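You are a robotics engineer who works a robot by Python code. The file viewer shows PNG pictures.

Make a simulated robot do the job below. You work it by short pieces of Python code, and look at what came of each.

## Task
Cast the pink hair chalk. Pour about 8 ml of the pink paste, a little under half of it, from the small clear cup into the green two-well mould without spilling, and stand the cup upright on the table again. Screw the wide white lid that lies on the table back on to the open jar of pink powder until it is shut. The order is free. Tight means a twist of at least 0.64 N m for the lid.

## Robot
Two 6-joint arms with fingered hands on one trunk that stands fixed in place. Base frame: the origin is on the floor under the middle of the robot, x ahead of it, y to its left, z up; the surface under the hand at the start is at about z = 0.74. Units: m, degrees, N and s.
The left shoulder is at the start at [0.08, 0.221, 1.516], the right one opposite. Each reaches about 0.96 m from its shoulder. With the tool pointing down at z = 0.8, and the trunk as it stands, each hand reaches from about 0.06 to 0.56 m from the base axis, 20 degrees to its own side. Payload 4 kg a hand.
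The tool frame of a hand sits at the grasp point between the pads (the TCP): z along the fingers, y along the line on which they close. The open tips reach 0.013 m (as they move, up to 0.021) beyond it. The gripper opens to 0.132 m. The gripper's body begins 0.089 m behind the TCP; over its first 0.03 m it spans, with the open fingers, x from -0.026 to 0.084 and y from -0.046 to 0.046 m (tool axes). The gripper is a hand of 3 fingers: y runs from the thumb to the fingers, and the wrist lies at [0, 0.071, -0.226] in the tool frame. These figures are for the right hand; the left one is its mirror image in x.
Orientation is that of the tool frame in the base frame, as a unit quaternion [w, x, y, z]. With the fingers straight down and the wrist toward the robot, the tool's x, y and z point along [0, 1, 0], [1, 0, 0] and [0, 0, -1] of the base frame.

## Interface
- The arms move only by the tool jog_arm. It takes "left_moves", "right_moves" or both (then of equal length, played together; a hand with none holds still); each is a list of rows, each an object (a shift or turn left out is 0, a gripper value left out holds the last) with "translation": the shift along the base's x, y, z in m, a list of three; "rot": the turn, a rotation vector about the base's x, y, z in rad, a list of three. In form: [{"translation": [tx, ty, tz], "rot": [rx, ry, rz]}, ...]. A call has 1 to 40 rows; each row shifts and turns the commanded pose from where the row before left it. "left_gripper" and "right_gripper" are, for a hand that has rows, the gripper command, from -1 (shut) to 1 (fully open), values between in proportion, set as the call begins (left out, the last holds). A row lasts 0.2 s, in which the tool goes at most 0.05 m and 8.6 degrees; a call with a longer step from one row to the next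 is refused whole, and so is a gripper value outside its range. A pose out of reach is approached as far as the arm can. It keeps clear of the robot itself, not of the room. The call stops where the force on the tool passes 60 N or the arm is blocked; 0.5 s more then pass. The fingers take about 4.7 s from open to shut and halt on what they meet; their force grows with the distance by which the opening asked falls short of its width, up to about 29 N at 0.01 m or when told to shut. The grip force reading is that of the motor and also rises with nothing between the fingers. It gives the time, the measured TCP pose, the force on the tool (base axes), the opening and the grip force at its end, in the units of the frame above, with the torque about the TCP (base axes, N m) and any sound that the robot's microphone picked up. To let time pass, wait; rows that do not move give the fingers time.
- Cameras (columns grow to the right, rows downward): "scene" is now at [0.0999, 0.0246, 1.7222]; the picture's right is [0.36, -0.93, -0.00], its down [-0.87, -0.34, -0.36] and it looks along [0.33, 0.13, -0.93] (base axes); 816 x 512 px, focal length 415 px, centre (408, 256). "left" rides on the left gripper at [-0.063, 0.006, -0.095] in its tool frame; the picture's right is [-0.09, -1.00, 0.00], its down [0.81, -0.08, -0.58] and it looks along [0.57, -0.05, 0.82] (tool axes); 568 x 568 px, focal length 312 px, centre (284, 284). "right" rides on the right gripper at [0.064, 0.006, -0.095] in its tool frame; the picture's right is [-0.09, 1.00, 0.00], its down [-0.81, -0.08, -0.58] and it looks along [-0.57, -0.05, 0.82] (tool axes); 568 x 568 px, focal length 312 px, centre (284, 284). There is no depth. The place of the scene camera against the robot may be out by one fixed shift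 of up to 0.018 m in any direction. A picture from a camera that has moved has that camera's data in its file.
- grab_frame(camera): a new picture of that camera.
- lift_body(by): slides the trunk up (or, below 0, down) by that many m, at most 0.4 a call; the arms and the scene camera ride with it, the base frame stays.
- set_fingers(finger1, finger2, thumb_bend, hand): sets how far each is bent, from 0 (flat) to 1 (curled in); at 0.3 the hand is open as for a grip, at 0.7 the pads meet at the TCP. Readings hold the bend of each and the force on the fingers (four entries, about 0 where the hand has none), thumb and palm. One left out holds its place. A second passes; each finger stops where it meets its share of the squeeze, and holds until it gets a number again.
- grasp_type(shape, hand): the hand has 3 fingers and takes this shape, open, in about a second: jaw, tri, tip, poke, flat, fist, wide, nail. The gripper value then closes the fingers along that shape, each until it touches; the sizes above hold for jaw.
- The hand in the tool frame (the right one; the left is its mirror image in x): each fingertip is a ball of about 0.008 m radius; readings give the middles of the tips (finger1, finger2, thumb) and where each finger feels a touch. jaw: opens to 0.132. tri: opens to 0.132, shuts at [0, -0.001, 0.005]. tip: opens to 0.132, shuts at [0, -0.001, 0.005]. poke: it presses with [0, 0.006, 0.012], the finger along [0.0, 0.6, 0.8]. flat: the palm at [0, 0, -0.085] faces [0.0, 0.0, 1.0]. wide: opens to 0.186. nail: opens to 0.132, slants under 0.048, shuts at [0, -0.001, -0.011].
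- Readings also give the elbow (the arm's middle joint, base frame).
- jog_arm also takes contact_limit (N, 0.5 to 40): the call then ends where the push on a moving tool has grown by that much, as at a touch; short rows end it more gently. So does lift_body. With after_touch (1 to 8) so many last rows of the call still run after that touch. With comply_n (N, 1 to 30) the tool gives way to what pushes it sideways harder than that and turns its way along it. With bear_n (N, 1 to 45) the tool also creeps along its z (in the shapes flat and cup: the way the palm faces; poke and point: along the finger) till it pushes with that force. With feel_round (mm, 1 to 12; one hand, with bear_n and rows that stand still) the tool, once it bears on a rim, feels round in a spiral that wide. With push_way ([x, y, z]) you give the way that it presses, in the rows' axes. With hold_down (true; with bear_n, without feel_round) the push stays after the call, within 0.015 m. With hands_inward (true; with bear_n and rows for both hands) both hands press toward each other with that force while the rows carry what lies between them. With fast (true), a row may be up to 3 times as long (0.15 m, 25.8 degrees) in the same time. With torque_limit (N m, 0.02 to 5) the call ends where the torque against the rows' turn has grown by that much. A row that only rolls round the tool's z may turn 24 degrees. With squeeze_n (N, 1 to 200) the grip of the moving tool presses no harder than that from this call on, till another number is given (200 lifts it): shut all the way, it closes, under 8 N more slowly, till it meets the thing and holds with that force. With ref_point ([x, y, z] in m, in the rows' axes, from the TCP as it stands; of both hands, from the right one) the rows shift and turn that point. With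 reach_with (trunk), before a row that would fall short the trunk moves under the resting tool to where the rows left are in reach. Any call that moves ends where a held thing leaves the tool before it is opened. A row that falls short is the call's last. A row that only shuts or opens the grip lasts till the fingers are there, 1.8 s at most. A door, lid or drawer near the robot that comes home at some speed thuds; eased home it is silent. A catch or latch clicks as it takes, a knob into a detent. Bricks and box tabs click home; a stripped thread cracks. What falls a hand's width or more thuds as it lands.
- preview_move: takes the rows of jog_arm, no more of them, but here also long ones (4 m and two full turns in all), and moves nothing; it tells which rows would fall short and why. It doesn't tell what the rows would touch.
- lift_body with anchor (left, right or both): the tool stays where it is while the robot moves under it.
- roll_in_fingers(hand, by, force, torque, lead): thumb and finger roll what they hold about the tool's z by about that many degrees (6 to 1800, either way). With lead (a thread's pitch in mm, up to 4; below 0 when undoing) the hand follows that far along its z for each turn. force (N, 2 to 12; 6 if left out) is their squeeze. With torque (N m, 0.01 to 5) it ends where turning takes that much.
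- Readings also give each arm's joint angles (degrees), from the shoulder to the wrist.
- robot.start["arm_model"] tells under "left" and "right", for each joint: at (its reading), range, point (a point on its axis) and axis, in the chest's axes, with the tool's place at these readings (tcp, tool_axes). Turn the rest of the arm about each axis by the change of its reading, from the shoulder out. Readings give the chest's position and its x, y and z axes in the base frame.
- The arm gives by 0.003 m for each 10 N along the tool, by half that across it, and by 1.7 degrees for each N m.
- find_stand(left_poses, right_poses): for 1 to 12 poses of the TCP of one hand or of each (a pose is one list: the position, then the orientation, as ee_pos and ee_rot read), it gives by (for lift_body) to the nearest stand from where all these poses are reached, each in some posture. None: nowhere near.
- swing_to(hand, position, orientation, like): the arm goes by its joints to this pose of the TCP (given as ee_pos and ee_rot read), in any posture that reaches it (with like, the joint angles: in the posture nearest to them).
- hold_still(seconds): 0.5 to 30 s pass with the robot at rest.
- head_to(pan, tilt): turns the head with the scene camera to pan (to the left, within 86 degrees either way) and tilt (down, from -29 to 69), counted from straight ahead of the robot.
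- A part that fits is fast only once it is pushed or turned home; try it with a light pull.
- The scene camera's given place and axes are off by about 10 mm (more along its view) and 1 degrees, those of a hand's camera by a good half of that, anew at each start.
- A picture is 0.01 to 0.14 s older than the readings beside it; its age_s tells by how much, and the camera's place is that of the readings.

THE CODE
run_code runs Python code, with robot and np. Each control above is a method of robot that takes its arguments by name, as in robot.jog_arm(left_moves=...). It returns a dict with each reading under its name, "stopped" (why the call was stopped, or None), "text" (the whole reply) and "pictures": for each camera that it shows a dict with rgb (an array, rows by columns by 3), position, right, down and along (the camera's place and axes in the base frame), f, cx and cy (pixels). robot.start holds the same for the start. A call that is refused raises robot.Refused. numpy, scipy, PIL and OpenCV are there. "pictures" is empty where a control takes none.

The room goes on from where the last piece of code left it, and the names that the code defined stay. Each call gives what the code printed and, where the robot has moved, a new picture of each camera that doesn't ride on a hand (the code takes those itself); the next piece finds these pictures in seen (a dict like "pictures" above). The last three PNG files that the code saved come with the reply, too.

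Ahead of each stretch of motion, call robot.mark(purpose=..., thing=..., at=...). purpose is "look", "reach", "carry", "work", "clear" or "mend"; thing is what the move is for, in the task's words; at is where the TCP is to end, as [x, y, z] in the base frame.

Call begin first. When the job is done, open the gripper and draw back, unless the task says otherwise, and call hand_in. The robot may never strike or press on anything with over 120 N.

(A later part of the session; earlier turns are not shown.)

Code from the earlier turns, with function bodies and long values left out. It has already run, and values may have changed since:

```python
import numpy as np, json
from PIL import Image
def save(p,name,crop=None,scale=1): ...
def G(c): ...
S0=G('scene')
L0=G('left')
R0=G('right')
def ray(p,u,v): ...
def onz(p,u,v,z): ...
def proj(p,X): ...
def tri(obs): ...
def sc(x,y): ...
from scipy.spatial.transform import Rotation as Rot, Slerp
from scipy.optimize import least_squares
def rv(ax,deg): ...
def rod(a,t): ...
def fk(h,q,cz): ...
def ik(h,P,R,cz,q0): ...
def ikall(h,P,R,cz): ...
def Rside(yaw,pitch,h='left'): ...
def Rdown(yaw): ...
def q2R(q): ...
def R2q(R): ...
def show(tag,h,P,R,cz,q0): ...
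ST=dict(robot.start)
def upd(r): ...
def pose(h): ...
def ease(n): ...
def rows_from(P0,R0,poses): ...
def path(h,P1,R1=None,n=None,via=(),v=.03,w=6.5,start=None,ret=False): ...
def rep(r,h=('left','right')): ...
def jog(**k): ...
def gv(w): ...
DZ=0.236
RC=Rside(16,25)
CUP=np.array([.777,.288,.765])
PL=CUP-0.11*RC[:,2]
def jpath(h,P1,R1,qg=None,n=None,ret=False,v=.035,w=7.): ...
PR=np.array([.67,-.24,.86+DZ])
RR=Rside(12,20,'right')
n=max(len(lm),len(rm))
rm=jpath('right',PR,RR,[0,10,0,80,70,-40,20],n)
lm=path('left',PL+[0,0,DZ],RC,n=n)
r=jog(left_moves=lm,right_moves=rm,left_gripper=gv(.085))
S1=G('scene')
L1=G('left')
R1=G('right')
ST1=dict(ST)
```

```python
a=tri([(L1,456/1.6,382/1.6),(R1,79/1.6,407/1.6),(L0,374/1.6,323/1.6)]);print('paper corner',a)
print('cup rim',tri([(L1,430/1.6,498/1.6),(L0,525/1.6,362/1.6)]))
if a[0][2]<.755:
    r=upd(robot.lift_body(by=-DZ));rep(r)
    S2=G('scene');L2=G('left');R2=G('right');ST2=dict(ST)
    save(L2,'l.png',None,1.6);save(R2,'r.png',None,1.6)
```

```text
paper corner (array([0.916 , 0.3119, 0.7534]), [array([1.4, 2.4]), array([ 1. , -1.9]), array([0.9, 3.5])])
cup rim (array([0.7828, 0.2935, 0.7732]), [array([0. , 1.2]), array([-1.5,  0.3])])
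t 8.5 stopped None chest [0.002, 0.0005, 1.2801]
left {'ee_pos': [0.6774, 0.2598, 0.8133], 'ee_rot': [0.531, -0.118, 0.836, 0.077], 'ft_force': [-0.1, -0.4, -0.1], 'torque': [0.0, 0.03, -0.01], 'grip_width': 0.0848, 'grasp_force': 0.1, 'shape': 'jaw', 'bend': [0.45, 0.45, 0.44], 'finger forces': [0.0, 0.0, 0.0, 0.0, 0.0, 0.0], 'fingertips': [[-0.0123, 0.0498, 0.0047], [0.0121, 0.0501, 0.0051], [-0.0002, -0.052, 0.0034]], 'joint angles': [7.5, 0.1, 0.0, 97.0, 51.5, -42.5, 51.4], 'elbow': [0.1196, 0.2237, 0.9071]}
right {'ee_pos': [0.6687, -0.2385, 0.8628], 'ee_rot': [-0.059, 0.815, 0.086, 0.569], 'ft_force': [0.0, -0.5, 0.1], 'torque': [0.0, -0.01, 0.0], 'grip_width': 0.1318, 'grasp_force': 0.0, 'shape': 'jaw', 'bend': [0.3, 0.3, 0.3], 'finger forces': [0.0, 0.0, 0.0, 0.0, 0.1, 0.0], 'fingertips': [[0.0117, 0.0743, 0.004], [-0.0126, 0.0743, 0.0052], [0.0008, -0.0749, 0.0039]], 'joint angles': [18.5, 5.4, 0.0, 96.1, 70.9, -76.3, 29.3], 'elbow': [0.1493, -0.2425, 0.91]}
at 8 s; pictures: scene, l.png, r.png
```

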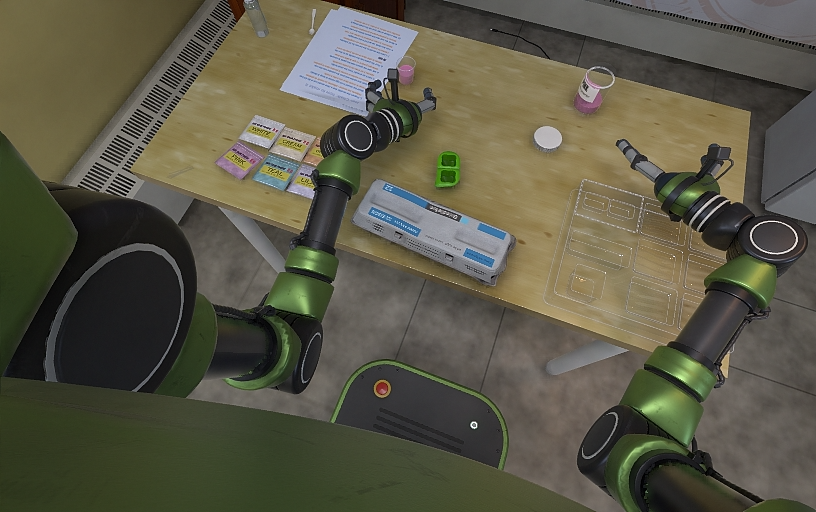

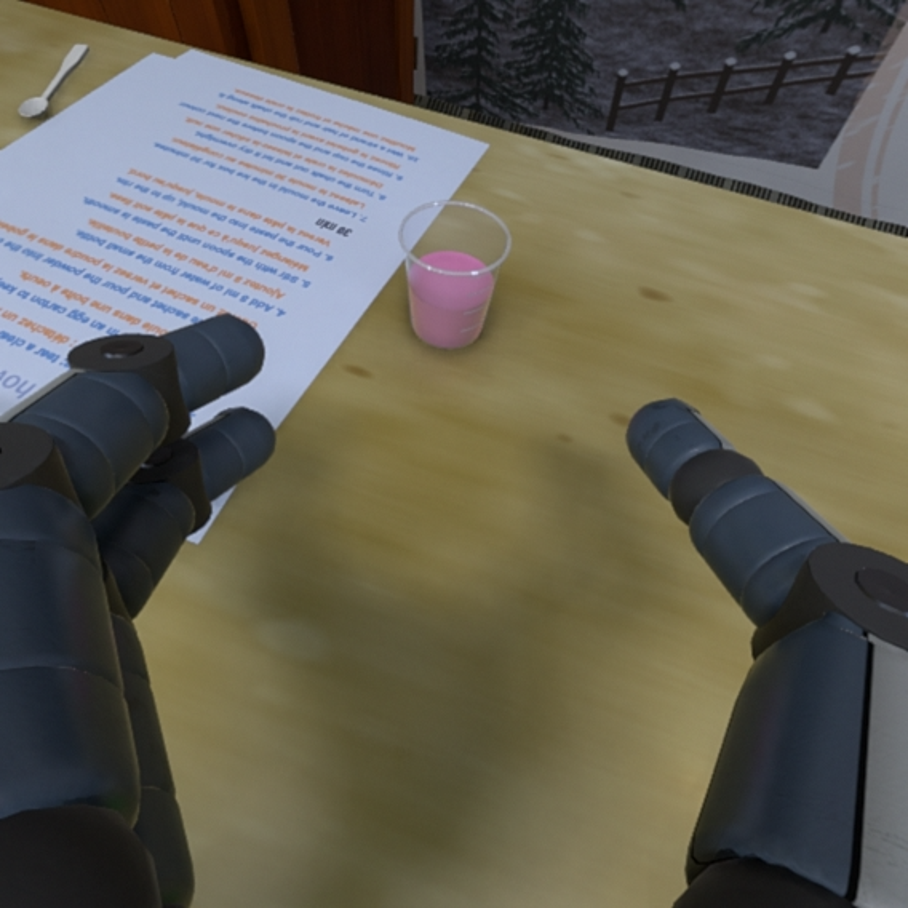

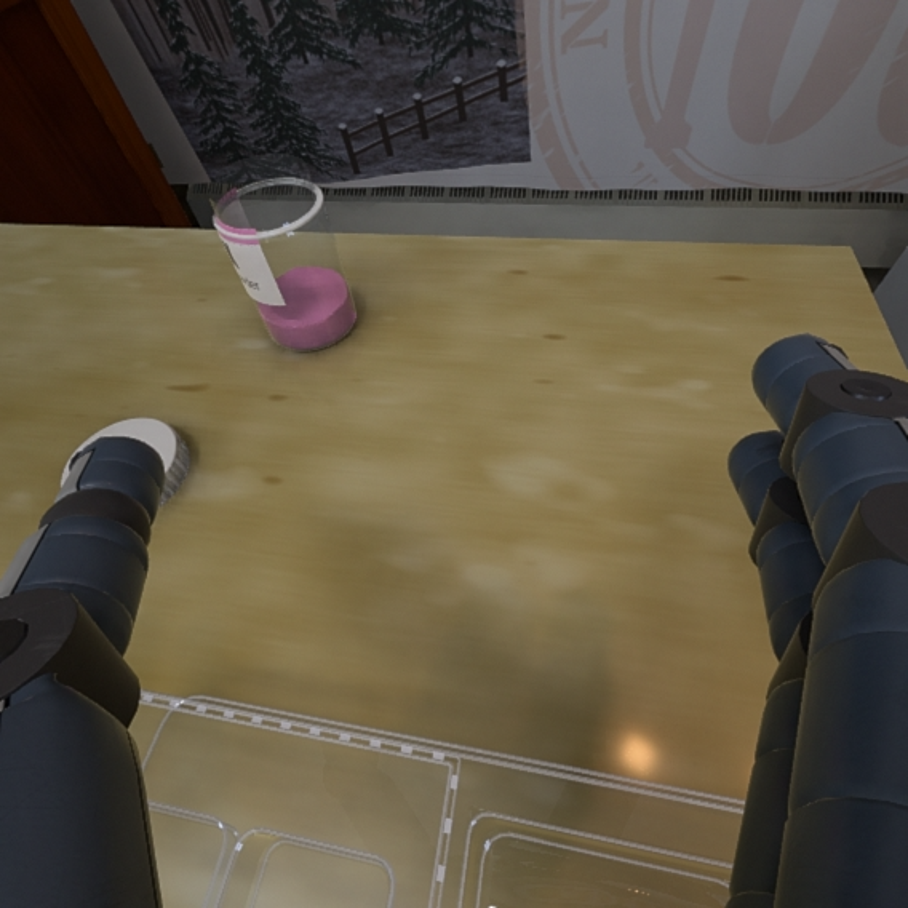

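```python
import cv2
from PIL import ImageDraw
def avg(c,n=6):
    ps=[G(c) for i in range(n)];p=dict(ps[-1]);p['rgb']=np.mean([np.asarray(x['rgb'],float) for x in ps],0);return p
def view(p,name,crop=None,scale=2,curves=(),pts=(),gain=1.):
    a=np.clip(np.asarray(p['rgb'],float)*gain,0,255).astype(np.uint8);im=Image.fromarray(a)
    if crop is None: crop=(0,0,im.width,im.height)
    im=im.crop(crop);im=im.resize((int(im.width*scale),int(im.height*scale)),Image.BICUBIC);d=ImageDraw.Draw(im)
    cols=['red','cyan','yellow','lime','blue','magenta']
    for i,c in enumerate(curves):
        uv=(proj(p,c)-crop[:2])*scale
        for u,v in uv: d.ellipse((u-.8,v-.8,u+.8,v+.8),fill=cols[i%6])
    for i,c in enumerate(pts):
        u,v=(proj(p,c)-crop[:2])*scale;d.line((u-6,v,u+6,v),fill=cols[i%6]);d.line((u,v-6,u,v+6),fill=cols[i%6])
    if name: im.save(name)
    return im
def circ(c,r,n=(0,0,1),m=60):
    n=np.array(n,float);n/=np.linalg.norm(n);a=np.cross(n,[1,0,0] if abs(n[0])<.9 else [0,1,0]);a/=np.linalg.norm(a);b=np.cross(n,a)
    t=np.linspace(0,2*np.pi,m,endpoint=False);return np.array(c)+r*(np.outer(np.cos(t),a)+np.outer(np.sin(t),b))
def tips(st,h): return np.array(st[h+'_ee_pos'])+np.array(st[h+'_fingertips'])@q2R(st[h+'_ee_rot']).T
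view(L2,'l.png',(60,160,500,350),3,[circ(t,.008,t-L2['position']) for t in tips(ST2,'left')],gain=1.4)
view(R2,'r.png',(20,180,568,370),2.5,[circ(t,.008,t-R2['position']) for t in tips(ST2,'right')],gain=1.4)
for st,p,h in((robot.start,L0,'left'),(ST1,L1,'left'),(ST2,L2,'left'),(robot.start,R0,'right'),(ST1,R1,'right'),(ST2,R2,'right')):
    Rt=q2R(st[h+'_ee_rot']);print(h,Rt.T@(p['position']-st[h+'_ee_pos']),Rt.T@p['along'],Rt.T@p['right'])
print(S0['position'],S1['position'],S2['position'])
r=robot.grab_frame(camera='left');print(r['text'])
```

```text
left [-0.0628  0.0033 -0.0938] [ 0.5709 -0.055   0.8192] [-0.096  -0.9954  0.0001]
left [-0.0608  0.006  -0.095 ] [ 0.5728 -0.0525  0.818 ] [-0.0945 -0.9955  0.0023]
left [-0.0624  0.0079 -0.0947] [ 0.5722 -0.0542  0.8184] [-0.094  -0.9956 -0.0002]
right [ 0.0652  0.0081 -0.0943] [-0.5721 -0.0547  0.8183] [-0.0926  0.9957  0.0018]
right [ 0.0628  0.0051 -0.0949] [-0.5735 -0.0532  0.8176] [-0.0936  0.9956 -0.001 ]
right [ 0.0632  0.0055 -0.0932] [-0.5727 -0.0519  0.8181] [-0.0932  0.9956 -0.0021]
[0.0999 0.0246 1.7222] [0.0968 0.0244 1.7224] [0.0966 0.0244 1.4861]
taken
at 8 s; pictures: l.png, r.png
```

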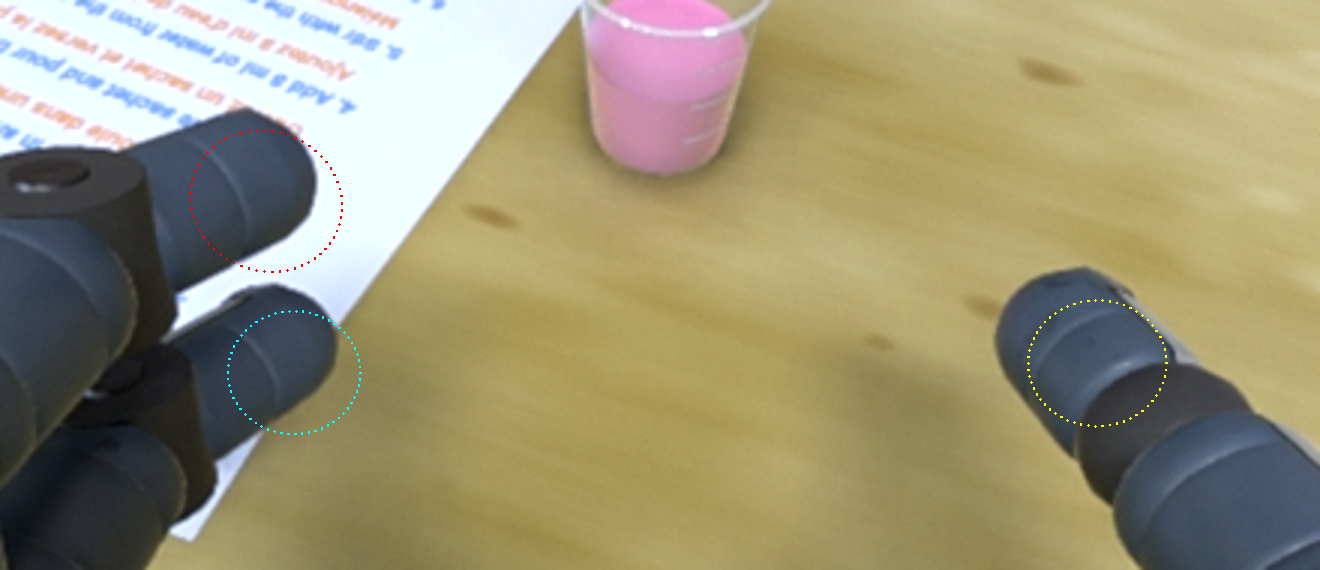

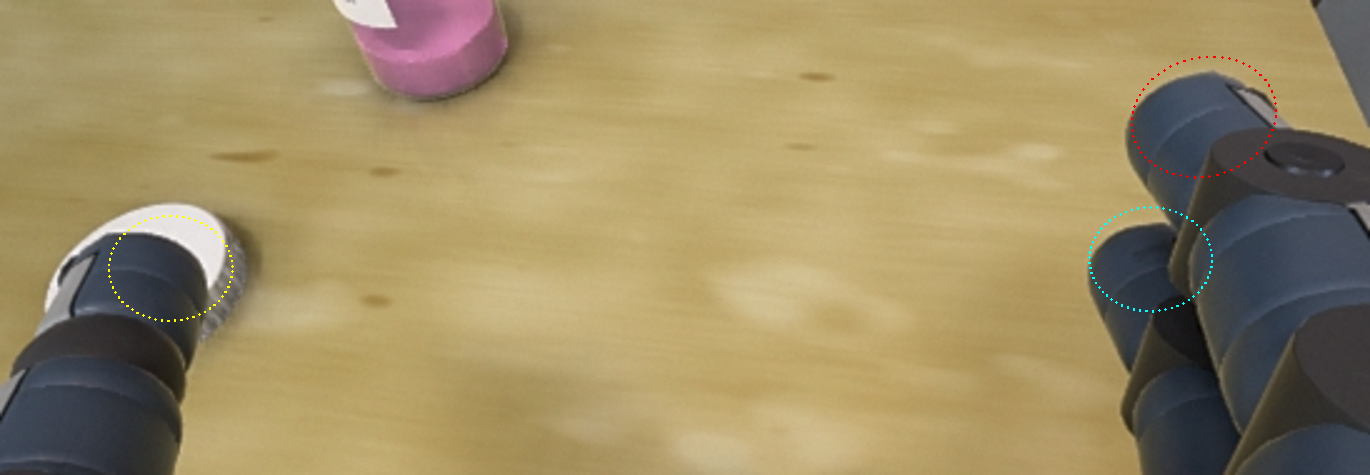

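```python
print(L1['position'],L2['position'],R1['position'],R2['position'])
V={'S0':('s',S0),'S1':('s',S1),'S2':('s',S2),'L0':('l',L0),'L1':('l',L1),'L2':('l',L2),'R0':('r',R0),'R1':('r',R1),'R2':('r',R2)}
S2=avg('scene');L2=avg('left');R2=avg('right');V.update(S2=('s',S2),L2=('l',L2),R2=('r',R2))
def ortho(p,z=.74,xr=(.33,.96),yr=(-.5,.75),res=.001):
    xs=np.arange(xr[1],xr[0],-res);ys=np.arange(yr[1],yr[0],-res)
    X=np.stack(np.broadcast_arrays(xs[:,None],ys[None,:],z),-1).reshape(-1,3)
    uv=(proj(p,X)-.5);w=(X-p['position'])@p['along'];uv[w<.01]=-100
    uv=uv.reshape(len(xs),len(ys),2).astype(np.float32)
    return cv2.remap(np.asarray(p['rgb'],np.float32),uv[...,0],uv[...,1],cv2.INTER_CUBIC)
def stack(names,fn):
    Image.fromarray(np.clip(np.vstack([ortho(V[n][1]) for n in names])*1.3,0,255).astype(np.uint8)).save(fn)
stack(['S2','L1'],'a.png');stack(['L0','L2'],'b.png');stack(['R1','R2'],'c.png')
```

```text
[0.6199 0.2496 1.1439] [0.6184 0.2506 0.91  ] [ 0.6035 -0.2581  1.1894] [ 0.6056 -0.2574  0.9543]
at 8 s; pictures: a.png, b.png, c.png
```

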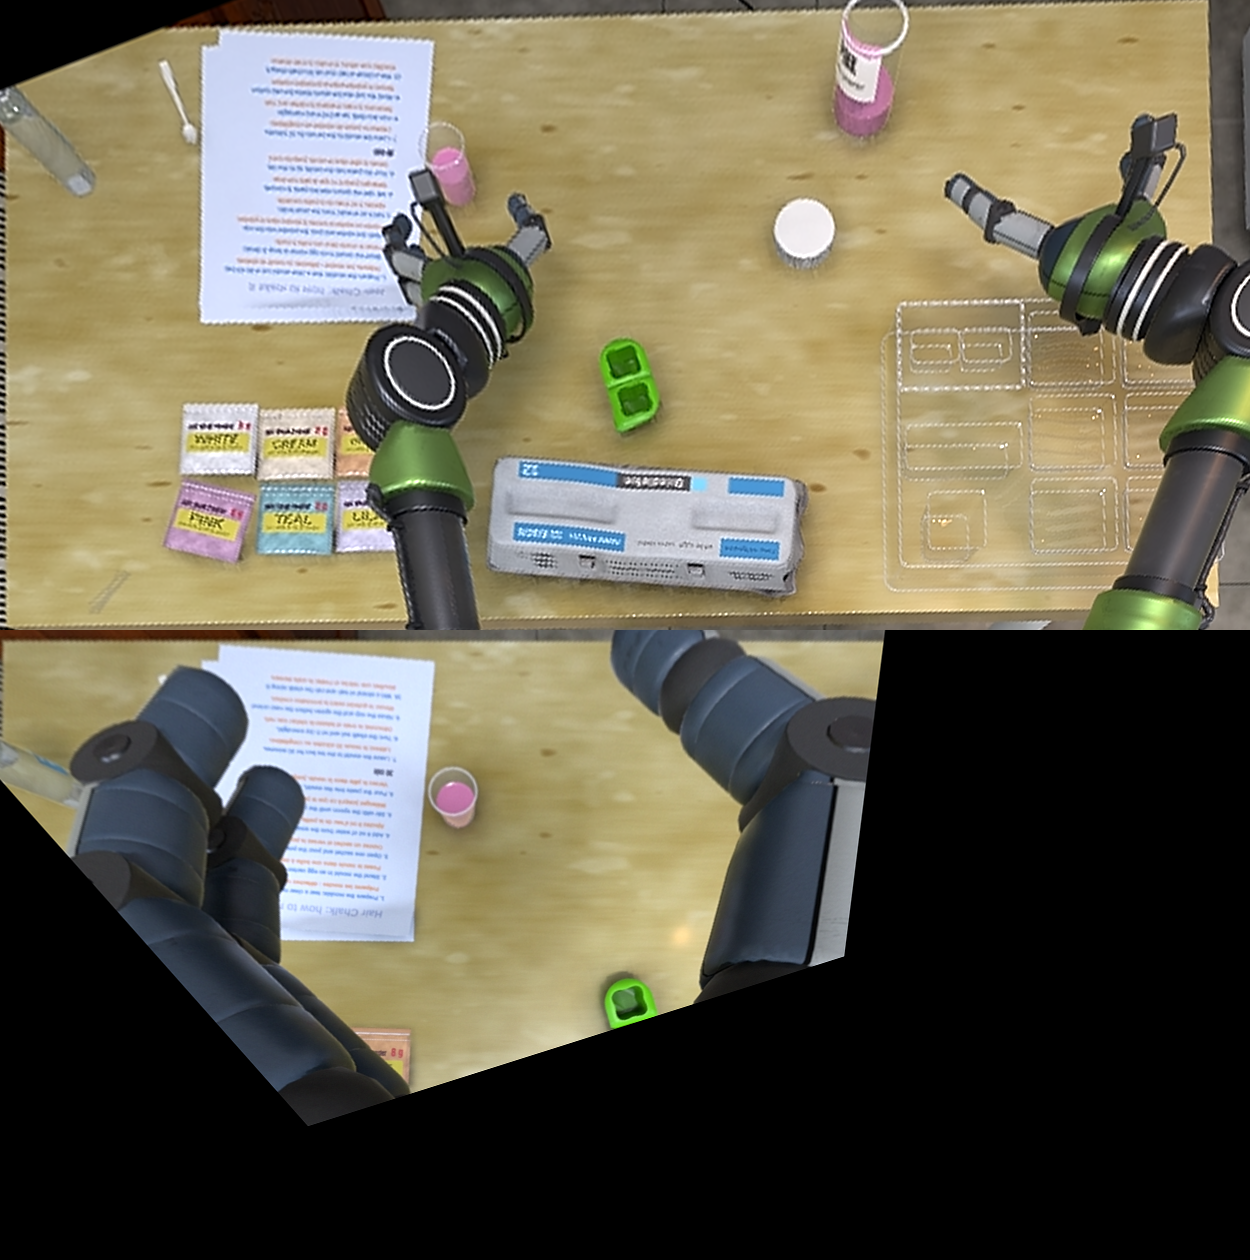

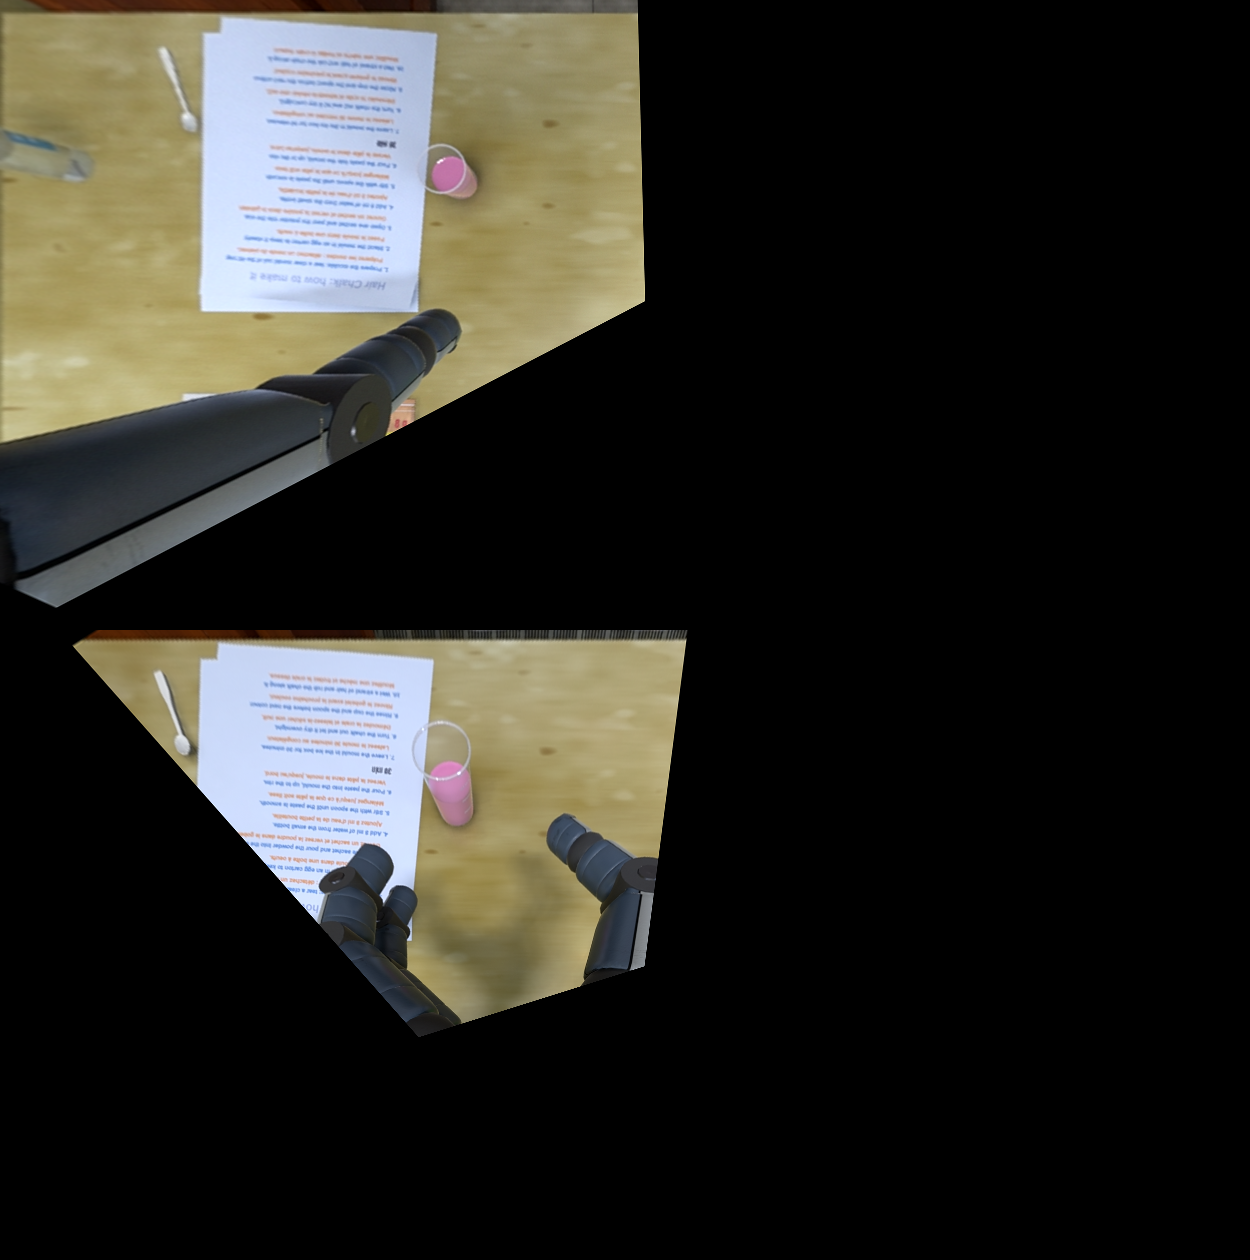

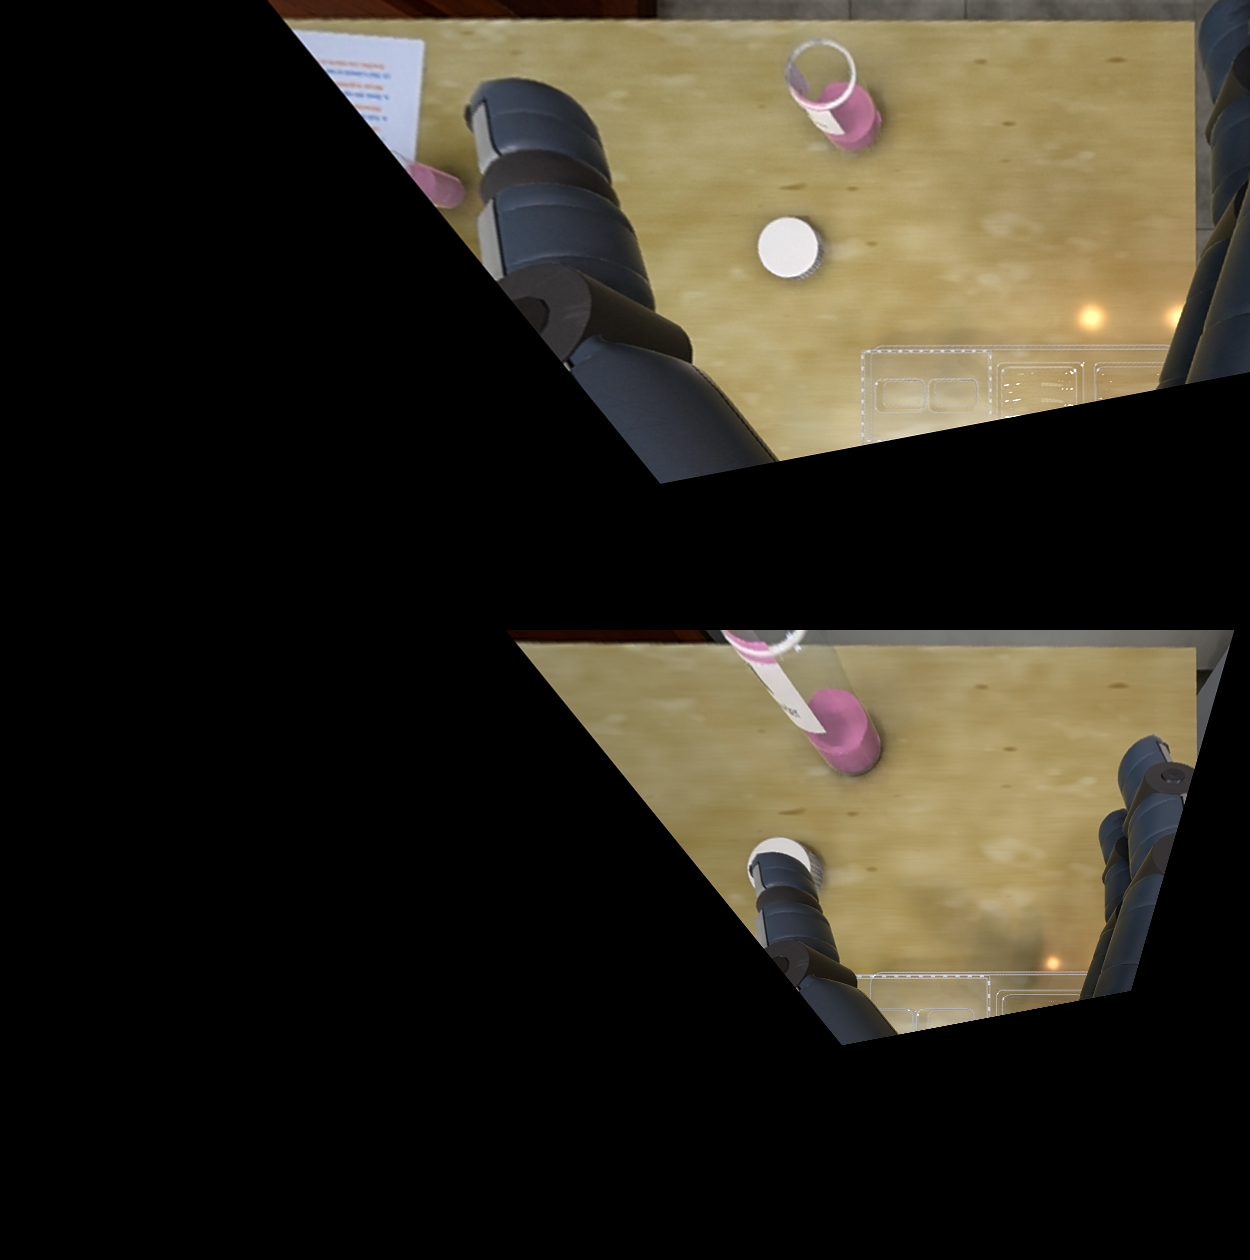

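```python
XR=(.33,.96);YR=(-.5,.75)
def o2w(c,r,z): return np.array([XR[1]-r*.001,YR[1]-c*.001,z])
def prep(p,z):
    o=ortho(p,z);R_,G_,B_=o[...,0],o[...,1],o[...,2]
    ob=cv2.GaussianBlur(o,(0,0),1.5);r_,g_,b_=ob[...,0],ob[...,1],ob[...,2]
    wood=(r_>60)&(g_>.72*r_)&(g_<1.05*r_)&(b_<.8*g_)
    paper=np.zeros_like(wood);paper[45:270,210:410]=True;paper&=(ob.mean(-1)>95)
    m=(wood|paper).astype(np.uint8);m[:25]=0;m[290:,850:]=0
    g=np.log(np.maximum(o.mean(-1),5));f=cv2.GaussianBlur(g,(0,0),1.6)-cv2.GaussianBlur(g,(0,0),6)
    return f.astype(np.float32),cv2.erode(m,np.ones((11,11),np.uint8))
def match(pa,pb,A,B,z,hw=18,sr=20,th=.8,step=18):
    fa,ma=A;fb,mb=B;out=[]
    for r in range(hw+sr,fa.shape[0]-hw-sr,step):
        for c in range(hw+sr,fa.shape[1]-hw-sr,step):
            if not ma[r-hw:r+hw+1,c-hw:c+hw+1].all() or not mb[r,c]: continue
            t=fa[r-hw:r+hw+1,c-hw:c+hw+1]
            gy,gx=np.gradient(t);ev=np.linalg.eigvalsh([[np.mean(gx*gx),np.mean(gx*gy)],[np.mean(gx*gy),np.mean(gy*gy)]])
            if ev[0]<.12*ev[1]: continue
            s=cv2.matchTemplate(fb[r-hw-sr:r+hw+sr+1,c-hw-sr:c+hw+sr+1],t,cv2.TM_CCOEFF_NORMED)
            i,j=np.unravel_index(s.argmax(),s.shape)
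            if s[i,j]<th or i in(0,2*sr) or j in(0,2*sr): continue
            r2=r+i-sr;c2=c+j-sr
            if not mb[r2-hw:r2+hw+1,c2-hw:c2+hw+1].all(): continue
            di=.5*(s[i-1,j]-s[i+1,j])/(s[i-1,j]-2*s[i,j]+s[i+1,j]);dj=.5*(s[i,j-1]-s[i,j+1])/(s[i,j-1]-2*s[i,j]+s[i,j+1])
            out.append(np.r_[proj(pa,o2w(c,r,z)),proj(pb,o2w(c2+dj,r2+di,z))])
    return np.array(out)
def corr(p,x):
    Rc=np.stack([p['right'],p['down'],p['along']],1);q=dict(p);q['position']=p['position']+Rc@x[:3]
    Rn=Rc@Rot.from_rotvec(x[3:6]).as_matrix();q['right'],q['down'],q['along']=Rn.T;return q
def onzv(p,uv,z):
    d=p['along']+np.outer((uv[:,0]-p['cx'])/p['f'],p['right'])+np.outer((uv[:,1]-p['cy'])/p['f'],p['down'])
    return p['position']+d*((z-p['position'][2])/d[:,2])[:,None]
V.pop('S0',None)
PP={n:prep(V[n][1],.74) for n in V};MT={}
ns=list(V)
for i,a in enumerate(ns):
    for b in ns[i+1:]:
        m=match(V[a][1],V[b][1],PP[a],PP[b],.74)
        if len(m)>=3: MT[a,b]=m
print({k:len(v) for k,v in MT.items()})
def BA(extra=None):
    global MNT,ZT,C
    ns=list(V);ci={'s':0,'l':1,'r':2}
    def cams(x): return {n:corr(V[n][1],x[1+6*ci[V[n][0]]:7+6*ci[V[n][0]]]+x[19+6*i:25+6*i]) for i,n in enumerate(ns)}
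    sg=np.r_[.01,[.012]*3,[.017]*3,([.004]*3+[.008]*3)*2,([.001]*3+[.0015]*3)*len(ns)]
    def res(x):
        C=cams(x);z=.74+x[0];return {k:(onzv(C[k[0]],m[:,:2],z)-onzv(C[k[1]],m[:,2:],z))[:,:2] for k,m in MT.items()}
    def f(x):
        e=np.concatenate([v.ravel() for v in res(x).values()])/.001
        e=np.sign(e)*np.sqrt(np.log1p(e*e))
        return np.r_[e,x/sg,extra(x,cams(x)) if extra else []]
    s=least_squares(f,np.zeros(len(sg)),x_scale=sg,max_nfev=80);x=s.x
    sd=np.sqrt(np.diag(np.linalg.inv(s.jac.T@s.jac)))
    ZT=.74+x[0];MNT={k:x[1+6*i:7+6*i] for k,i in ci.items()};C=cams(x)
    print('ZT',ZT,sd[0]);[print(k,MNT[k],sd[1+6*i:7+6*i]) for k,i in ci.items()]
    print('median mm',np.median(np.abs(np.concatenate([v.ravel() for v in res(x).values()])))*1000)
    return x
x=BA();print(x[19:].reshape(-1,6))
```

```text
{('S1', 'S2'): 485, ('S1', 'L0'): 183, ('S1', 'L1'): 152, ('S1', 'L2'): 65, ('S1', 'R0'): 103, ('S1', 'R1'): 262, ('S1', 'R2'): 171, ('S2', 'L0'): 150, ('S2', 'L1'): 81, ('S2', 'L2'): 71, ('S2', 'R0'): 24, ('S2', 'R1'): 167, ('S2', 'R2'): 121, ('L0', 'L1'): 68, ('L0', 'L2'): 40, ('L1', 'L2'): 55, ('L1', 'R1'): 9, ('L2', 'R1'): 4, ('R0', 'R1'): 77, ('R0', 'R2'): 62, ('R1', 'R2'): 170}
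ZT 0.7439680835375517 0.00193184044583294
s [ 0.0021  0.0023  0.0182  0.0132 -0.0052  0.0138] [0.0015 0.0013 0.0019 0.0013 0.0014 0.0016]
l [ 0.002   0.0048 -0.0019  0.0058 -0.0017 -0.0019] [0.0009 0.0009 0.0016 0.0011 0.0011 0.0014]
r [-0.001  -0.0035  0.0039  0.0035  0.0062 -0.0022] [0.0013 0.0008 0.0014 0.0013 0.0012 0.0015]
median mm 0.18274435098997177
[[ 0.0002  0.0001  0.001  -0.0001 -0.0002 -0.    ]
 [-0.0002 -0.0001 -0.0009  0.0002  0.0002  0.0001]
 [-0.0002  0.0004 -0.     -0.0003 -0.0005  0.0014]
 [-0.0003  0.0004  0.0001 -0.0003  0.0002  0.0003]
 [ 0.0006 -0.0005 -0.0002  0.0008  0.0003 -0.0018]
 [-0.0001 -0.0003  0.0003  0.0001  0.0002  0.0002]
 [ 0.0002 -0.0004  0.0014  0.0005  0.0002 -0.0002]
 [-0.0002  0.0004 -0.0015 -0.0005 -0.0002 -0.0001]]
at 8 s; pictures: none, as the robot has not moved
```

```python
view(C['L2'],'l.png',(60,160,500,350),3,[circ(t,.008,t-L2['position']) for t in tips(ST2,'left')],gain=1.4)
view(C['R2'],'r.png',(20,180,568,370),2.5,[circ(t,.008,t-R2['position']) for t in tips(ST2,'right')],gain=1.4)
def hcat(ims,name):
    W=sum(i.width for i in ims);H=max(i.height for i in ims);o=Image.new('RGB',(W,H));x=0
    for i in ims:o.paste(i,(x,0));x+=i.width
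    o.save(name)
hcat([view(C['L2'],None,(240,115,330,225),8,gain=1.3),view(C['L1'],None,(245,285,295,345),8,gain=1.3),view(C['L0'],None,(300,190,365,255),8,gain=1.3)],'a.png')
```

```text
at 8 s; pictures: l.png, r.png, a.png
```

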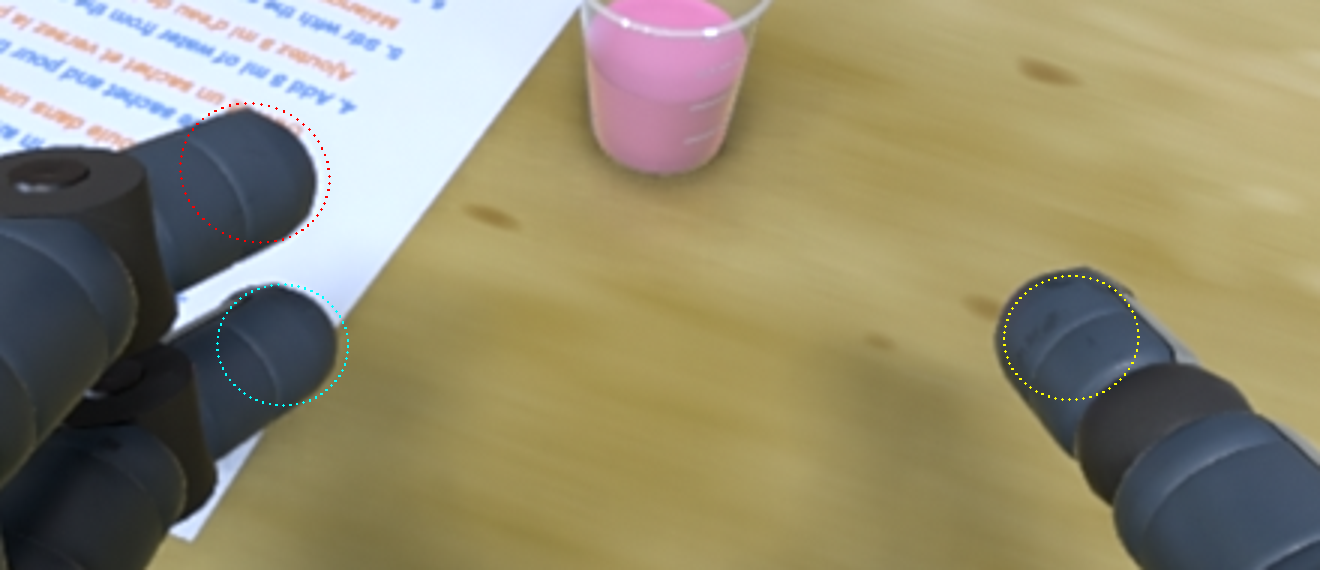

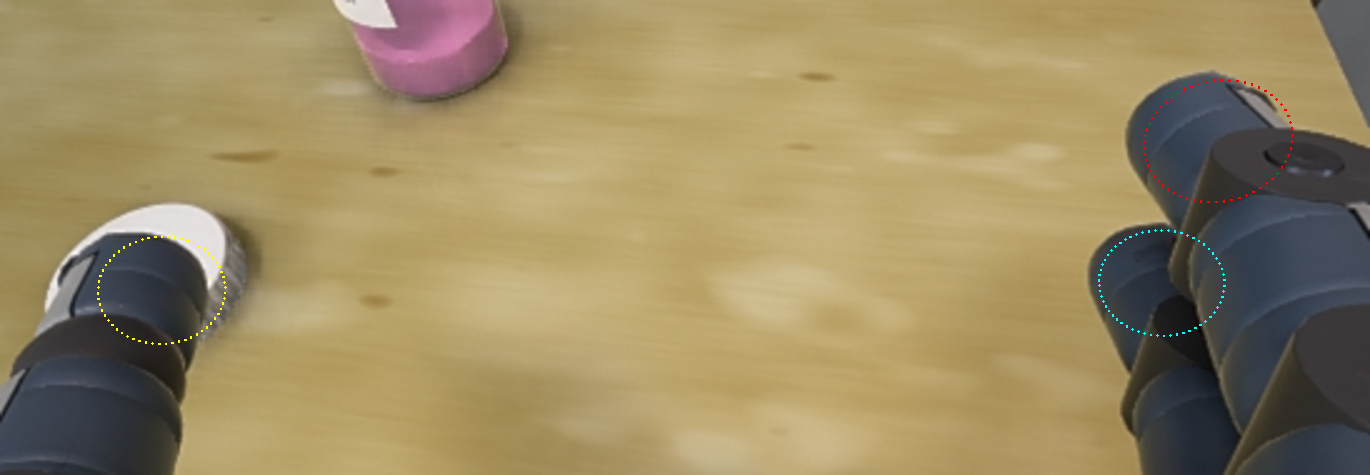

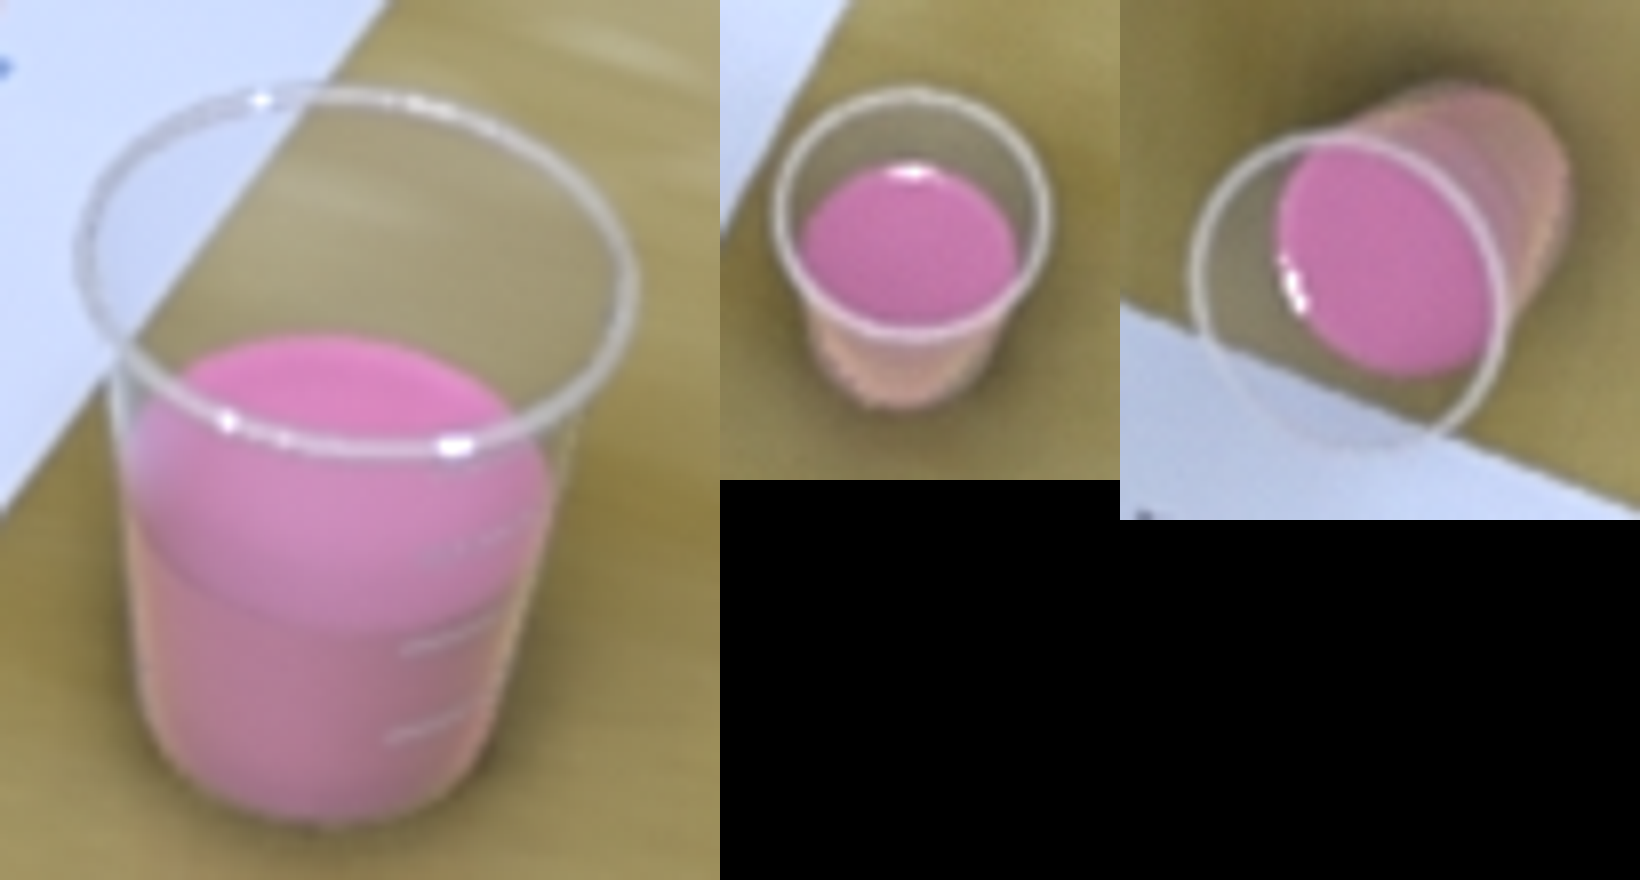

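```python
def px(l,x0,y0,s,ox=0): return np.array([[x0+(u-ox)/s,y0+v/s] for u,v in l])
rim={'L2':px([(85,255),(140,150),(262,100),(420,106),(540,156),(628,290),(570,405),(455,445),(350,450),(228,421),(125,350)],240,115,8),
'L1':px([(912,94),(1043,215),(915,334),(780,210),(820,128),(1005,128),(1005,298),(820,298)],245,285,8,720),
'L0':px([(1197,275),(1325,136),(1501,310),(1440,432),(1240,170),(1450,195),(1215,350)],300,190,8,1120)}
sur={'L2':px([(330,333),(200,368),(480,385),(553,495),(350,633),(200,590),(480,605),(130,470)],240,115,8),
'L1':px([(912,163),(803,250),(1018,260),(840,187),(985,192)],245,285,8,720),'L0':px([(1279,225),(1405,376),(1320,335),(1305,160)],300,190,8,1120)}
bas={'L2':px([(330,824),(200,787),(450,785),(155,735),(482,740)],240,115,8),'L1':px([(900,408),(840,383),(965,385)],245,285,8,720),'L0':px([(1480,85),(1570,195),(1545,122)],300,190,8,1120)}
def cres(obs,c,z,r): return np.concatenate([np.linalg.norm(onzv(C[n],uv,z)[:,:2]-c,axis=1)-r for n,uv in obs.items()])
s=least_squares(lambda x:np.r_[cres(rim,x[:2],x[2],x[3]),cres(sur,x[:2],x[4],x[5]),cres(bas,x[:2],x[6],x[7])]*1000,[.78,.29,.785,.02,.77,.016,.744,.014],x_scale=.001)
print(s.x,np.abs(s.fun).max());x=s.x;CUPF=x.copy()
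h=x[4]-x[6];print('vol ml',np.pi*h/3*(x[5]**2+x[5]*x[7]+x[7]**2)*1e6)
cv=[circ([*x[:2],x[2]],x[3]),circ([*x[:2],x[4]],x[5]),circ([*x[:2],x[6]],x[7])]
hcat([view(C['L2'],None,(240,115,330,225),8,cv,gain=1.3),view(C['L1'],None,(245,285,295,345),8,cv,gain=1.3),view(C['L0'],None,(300,190,365,255),8,cv,gain=1.3)],'a.png')
hcat([view(C['S2'],None,(425,142,475,197),12),view(C['S1'],None,(420,200,465,245),12),view(C['L1'],None,(325,500,395,568),8,gain=1.3)],'b.png')
hcat([view(C['R2'],None,(120,100,235,230),6,gain=1.3),view(C['R1'],None,(150,260,270,410),5,gain=1.3),view(C['S2'],None,(525,58,625,160),6)],'c.png')
```

```text
[0.7746 0.2896 0.7886 0.0205 0.7685 0.0176 0.7438 0.0155] 0.6057050875017504
vol ml 21.307785309168544
at 8 s; pictures: a.png, b.png, c.png
```

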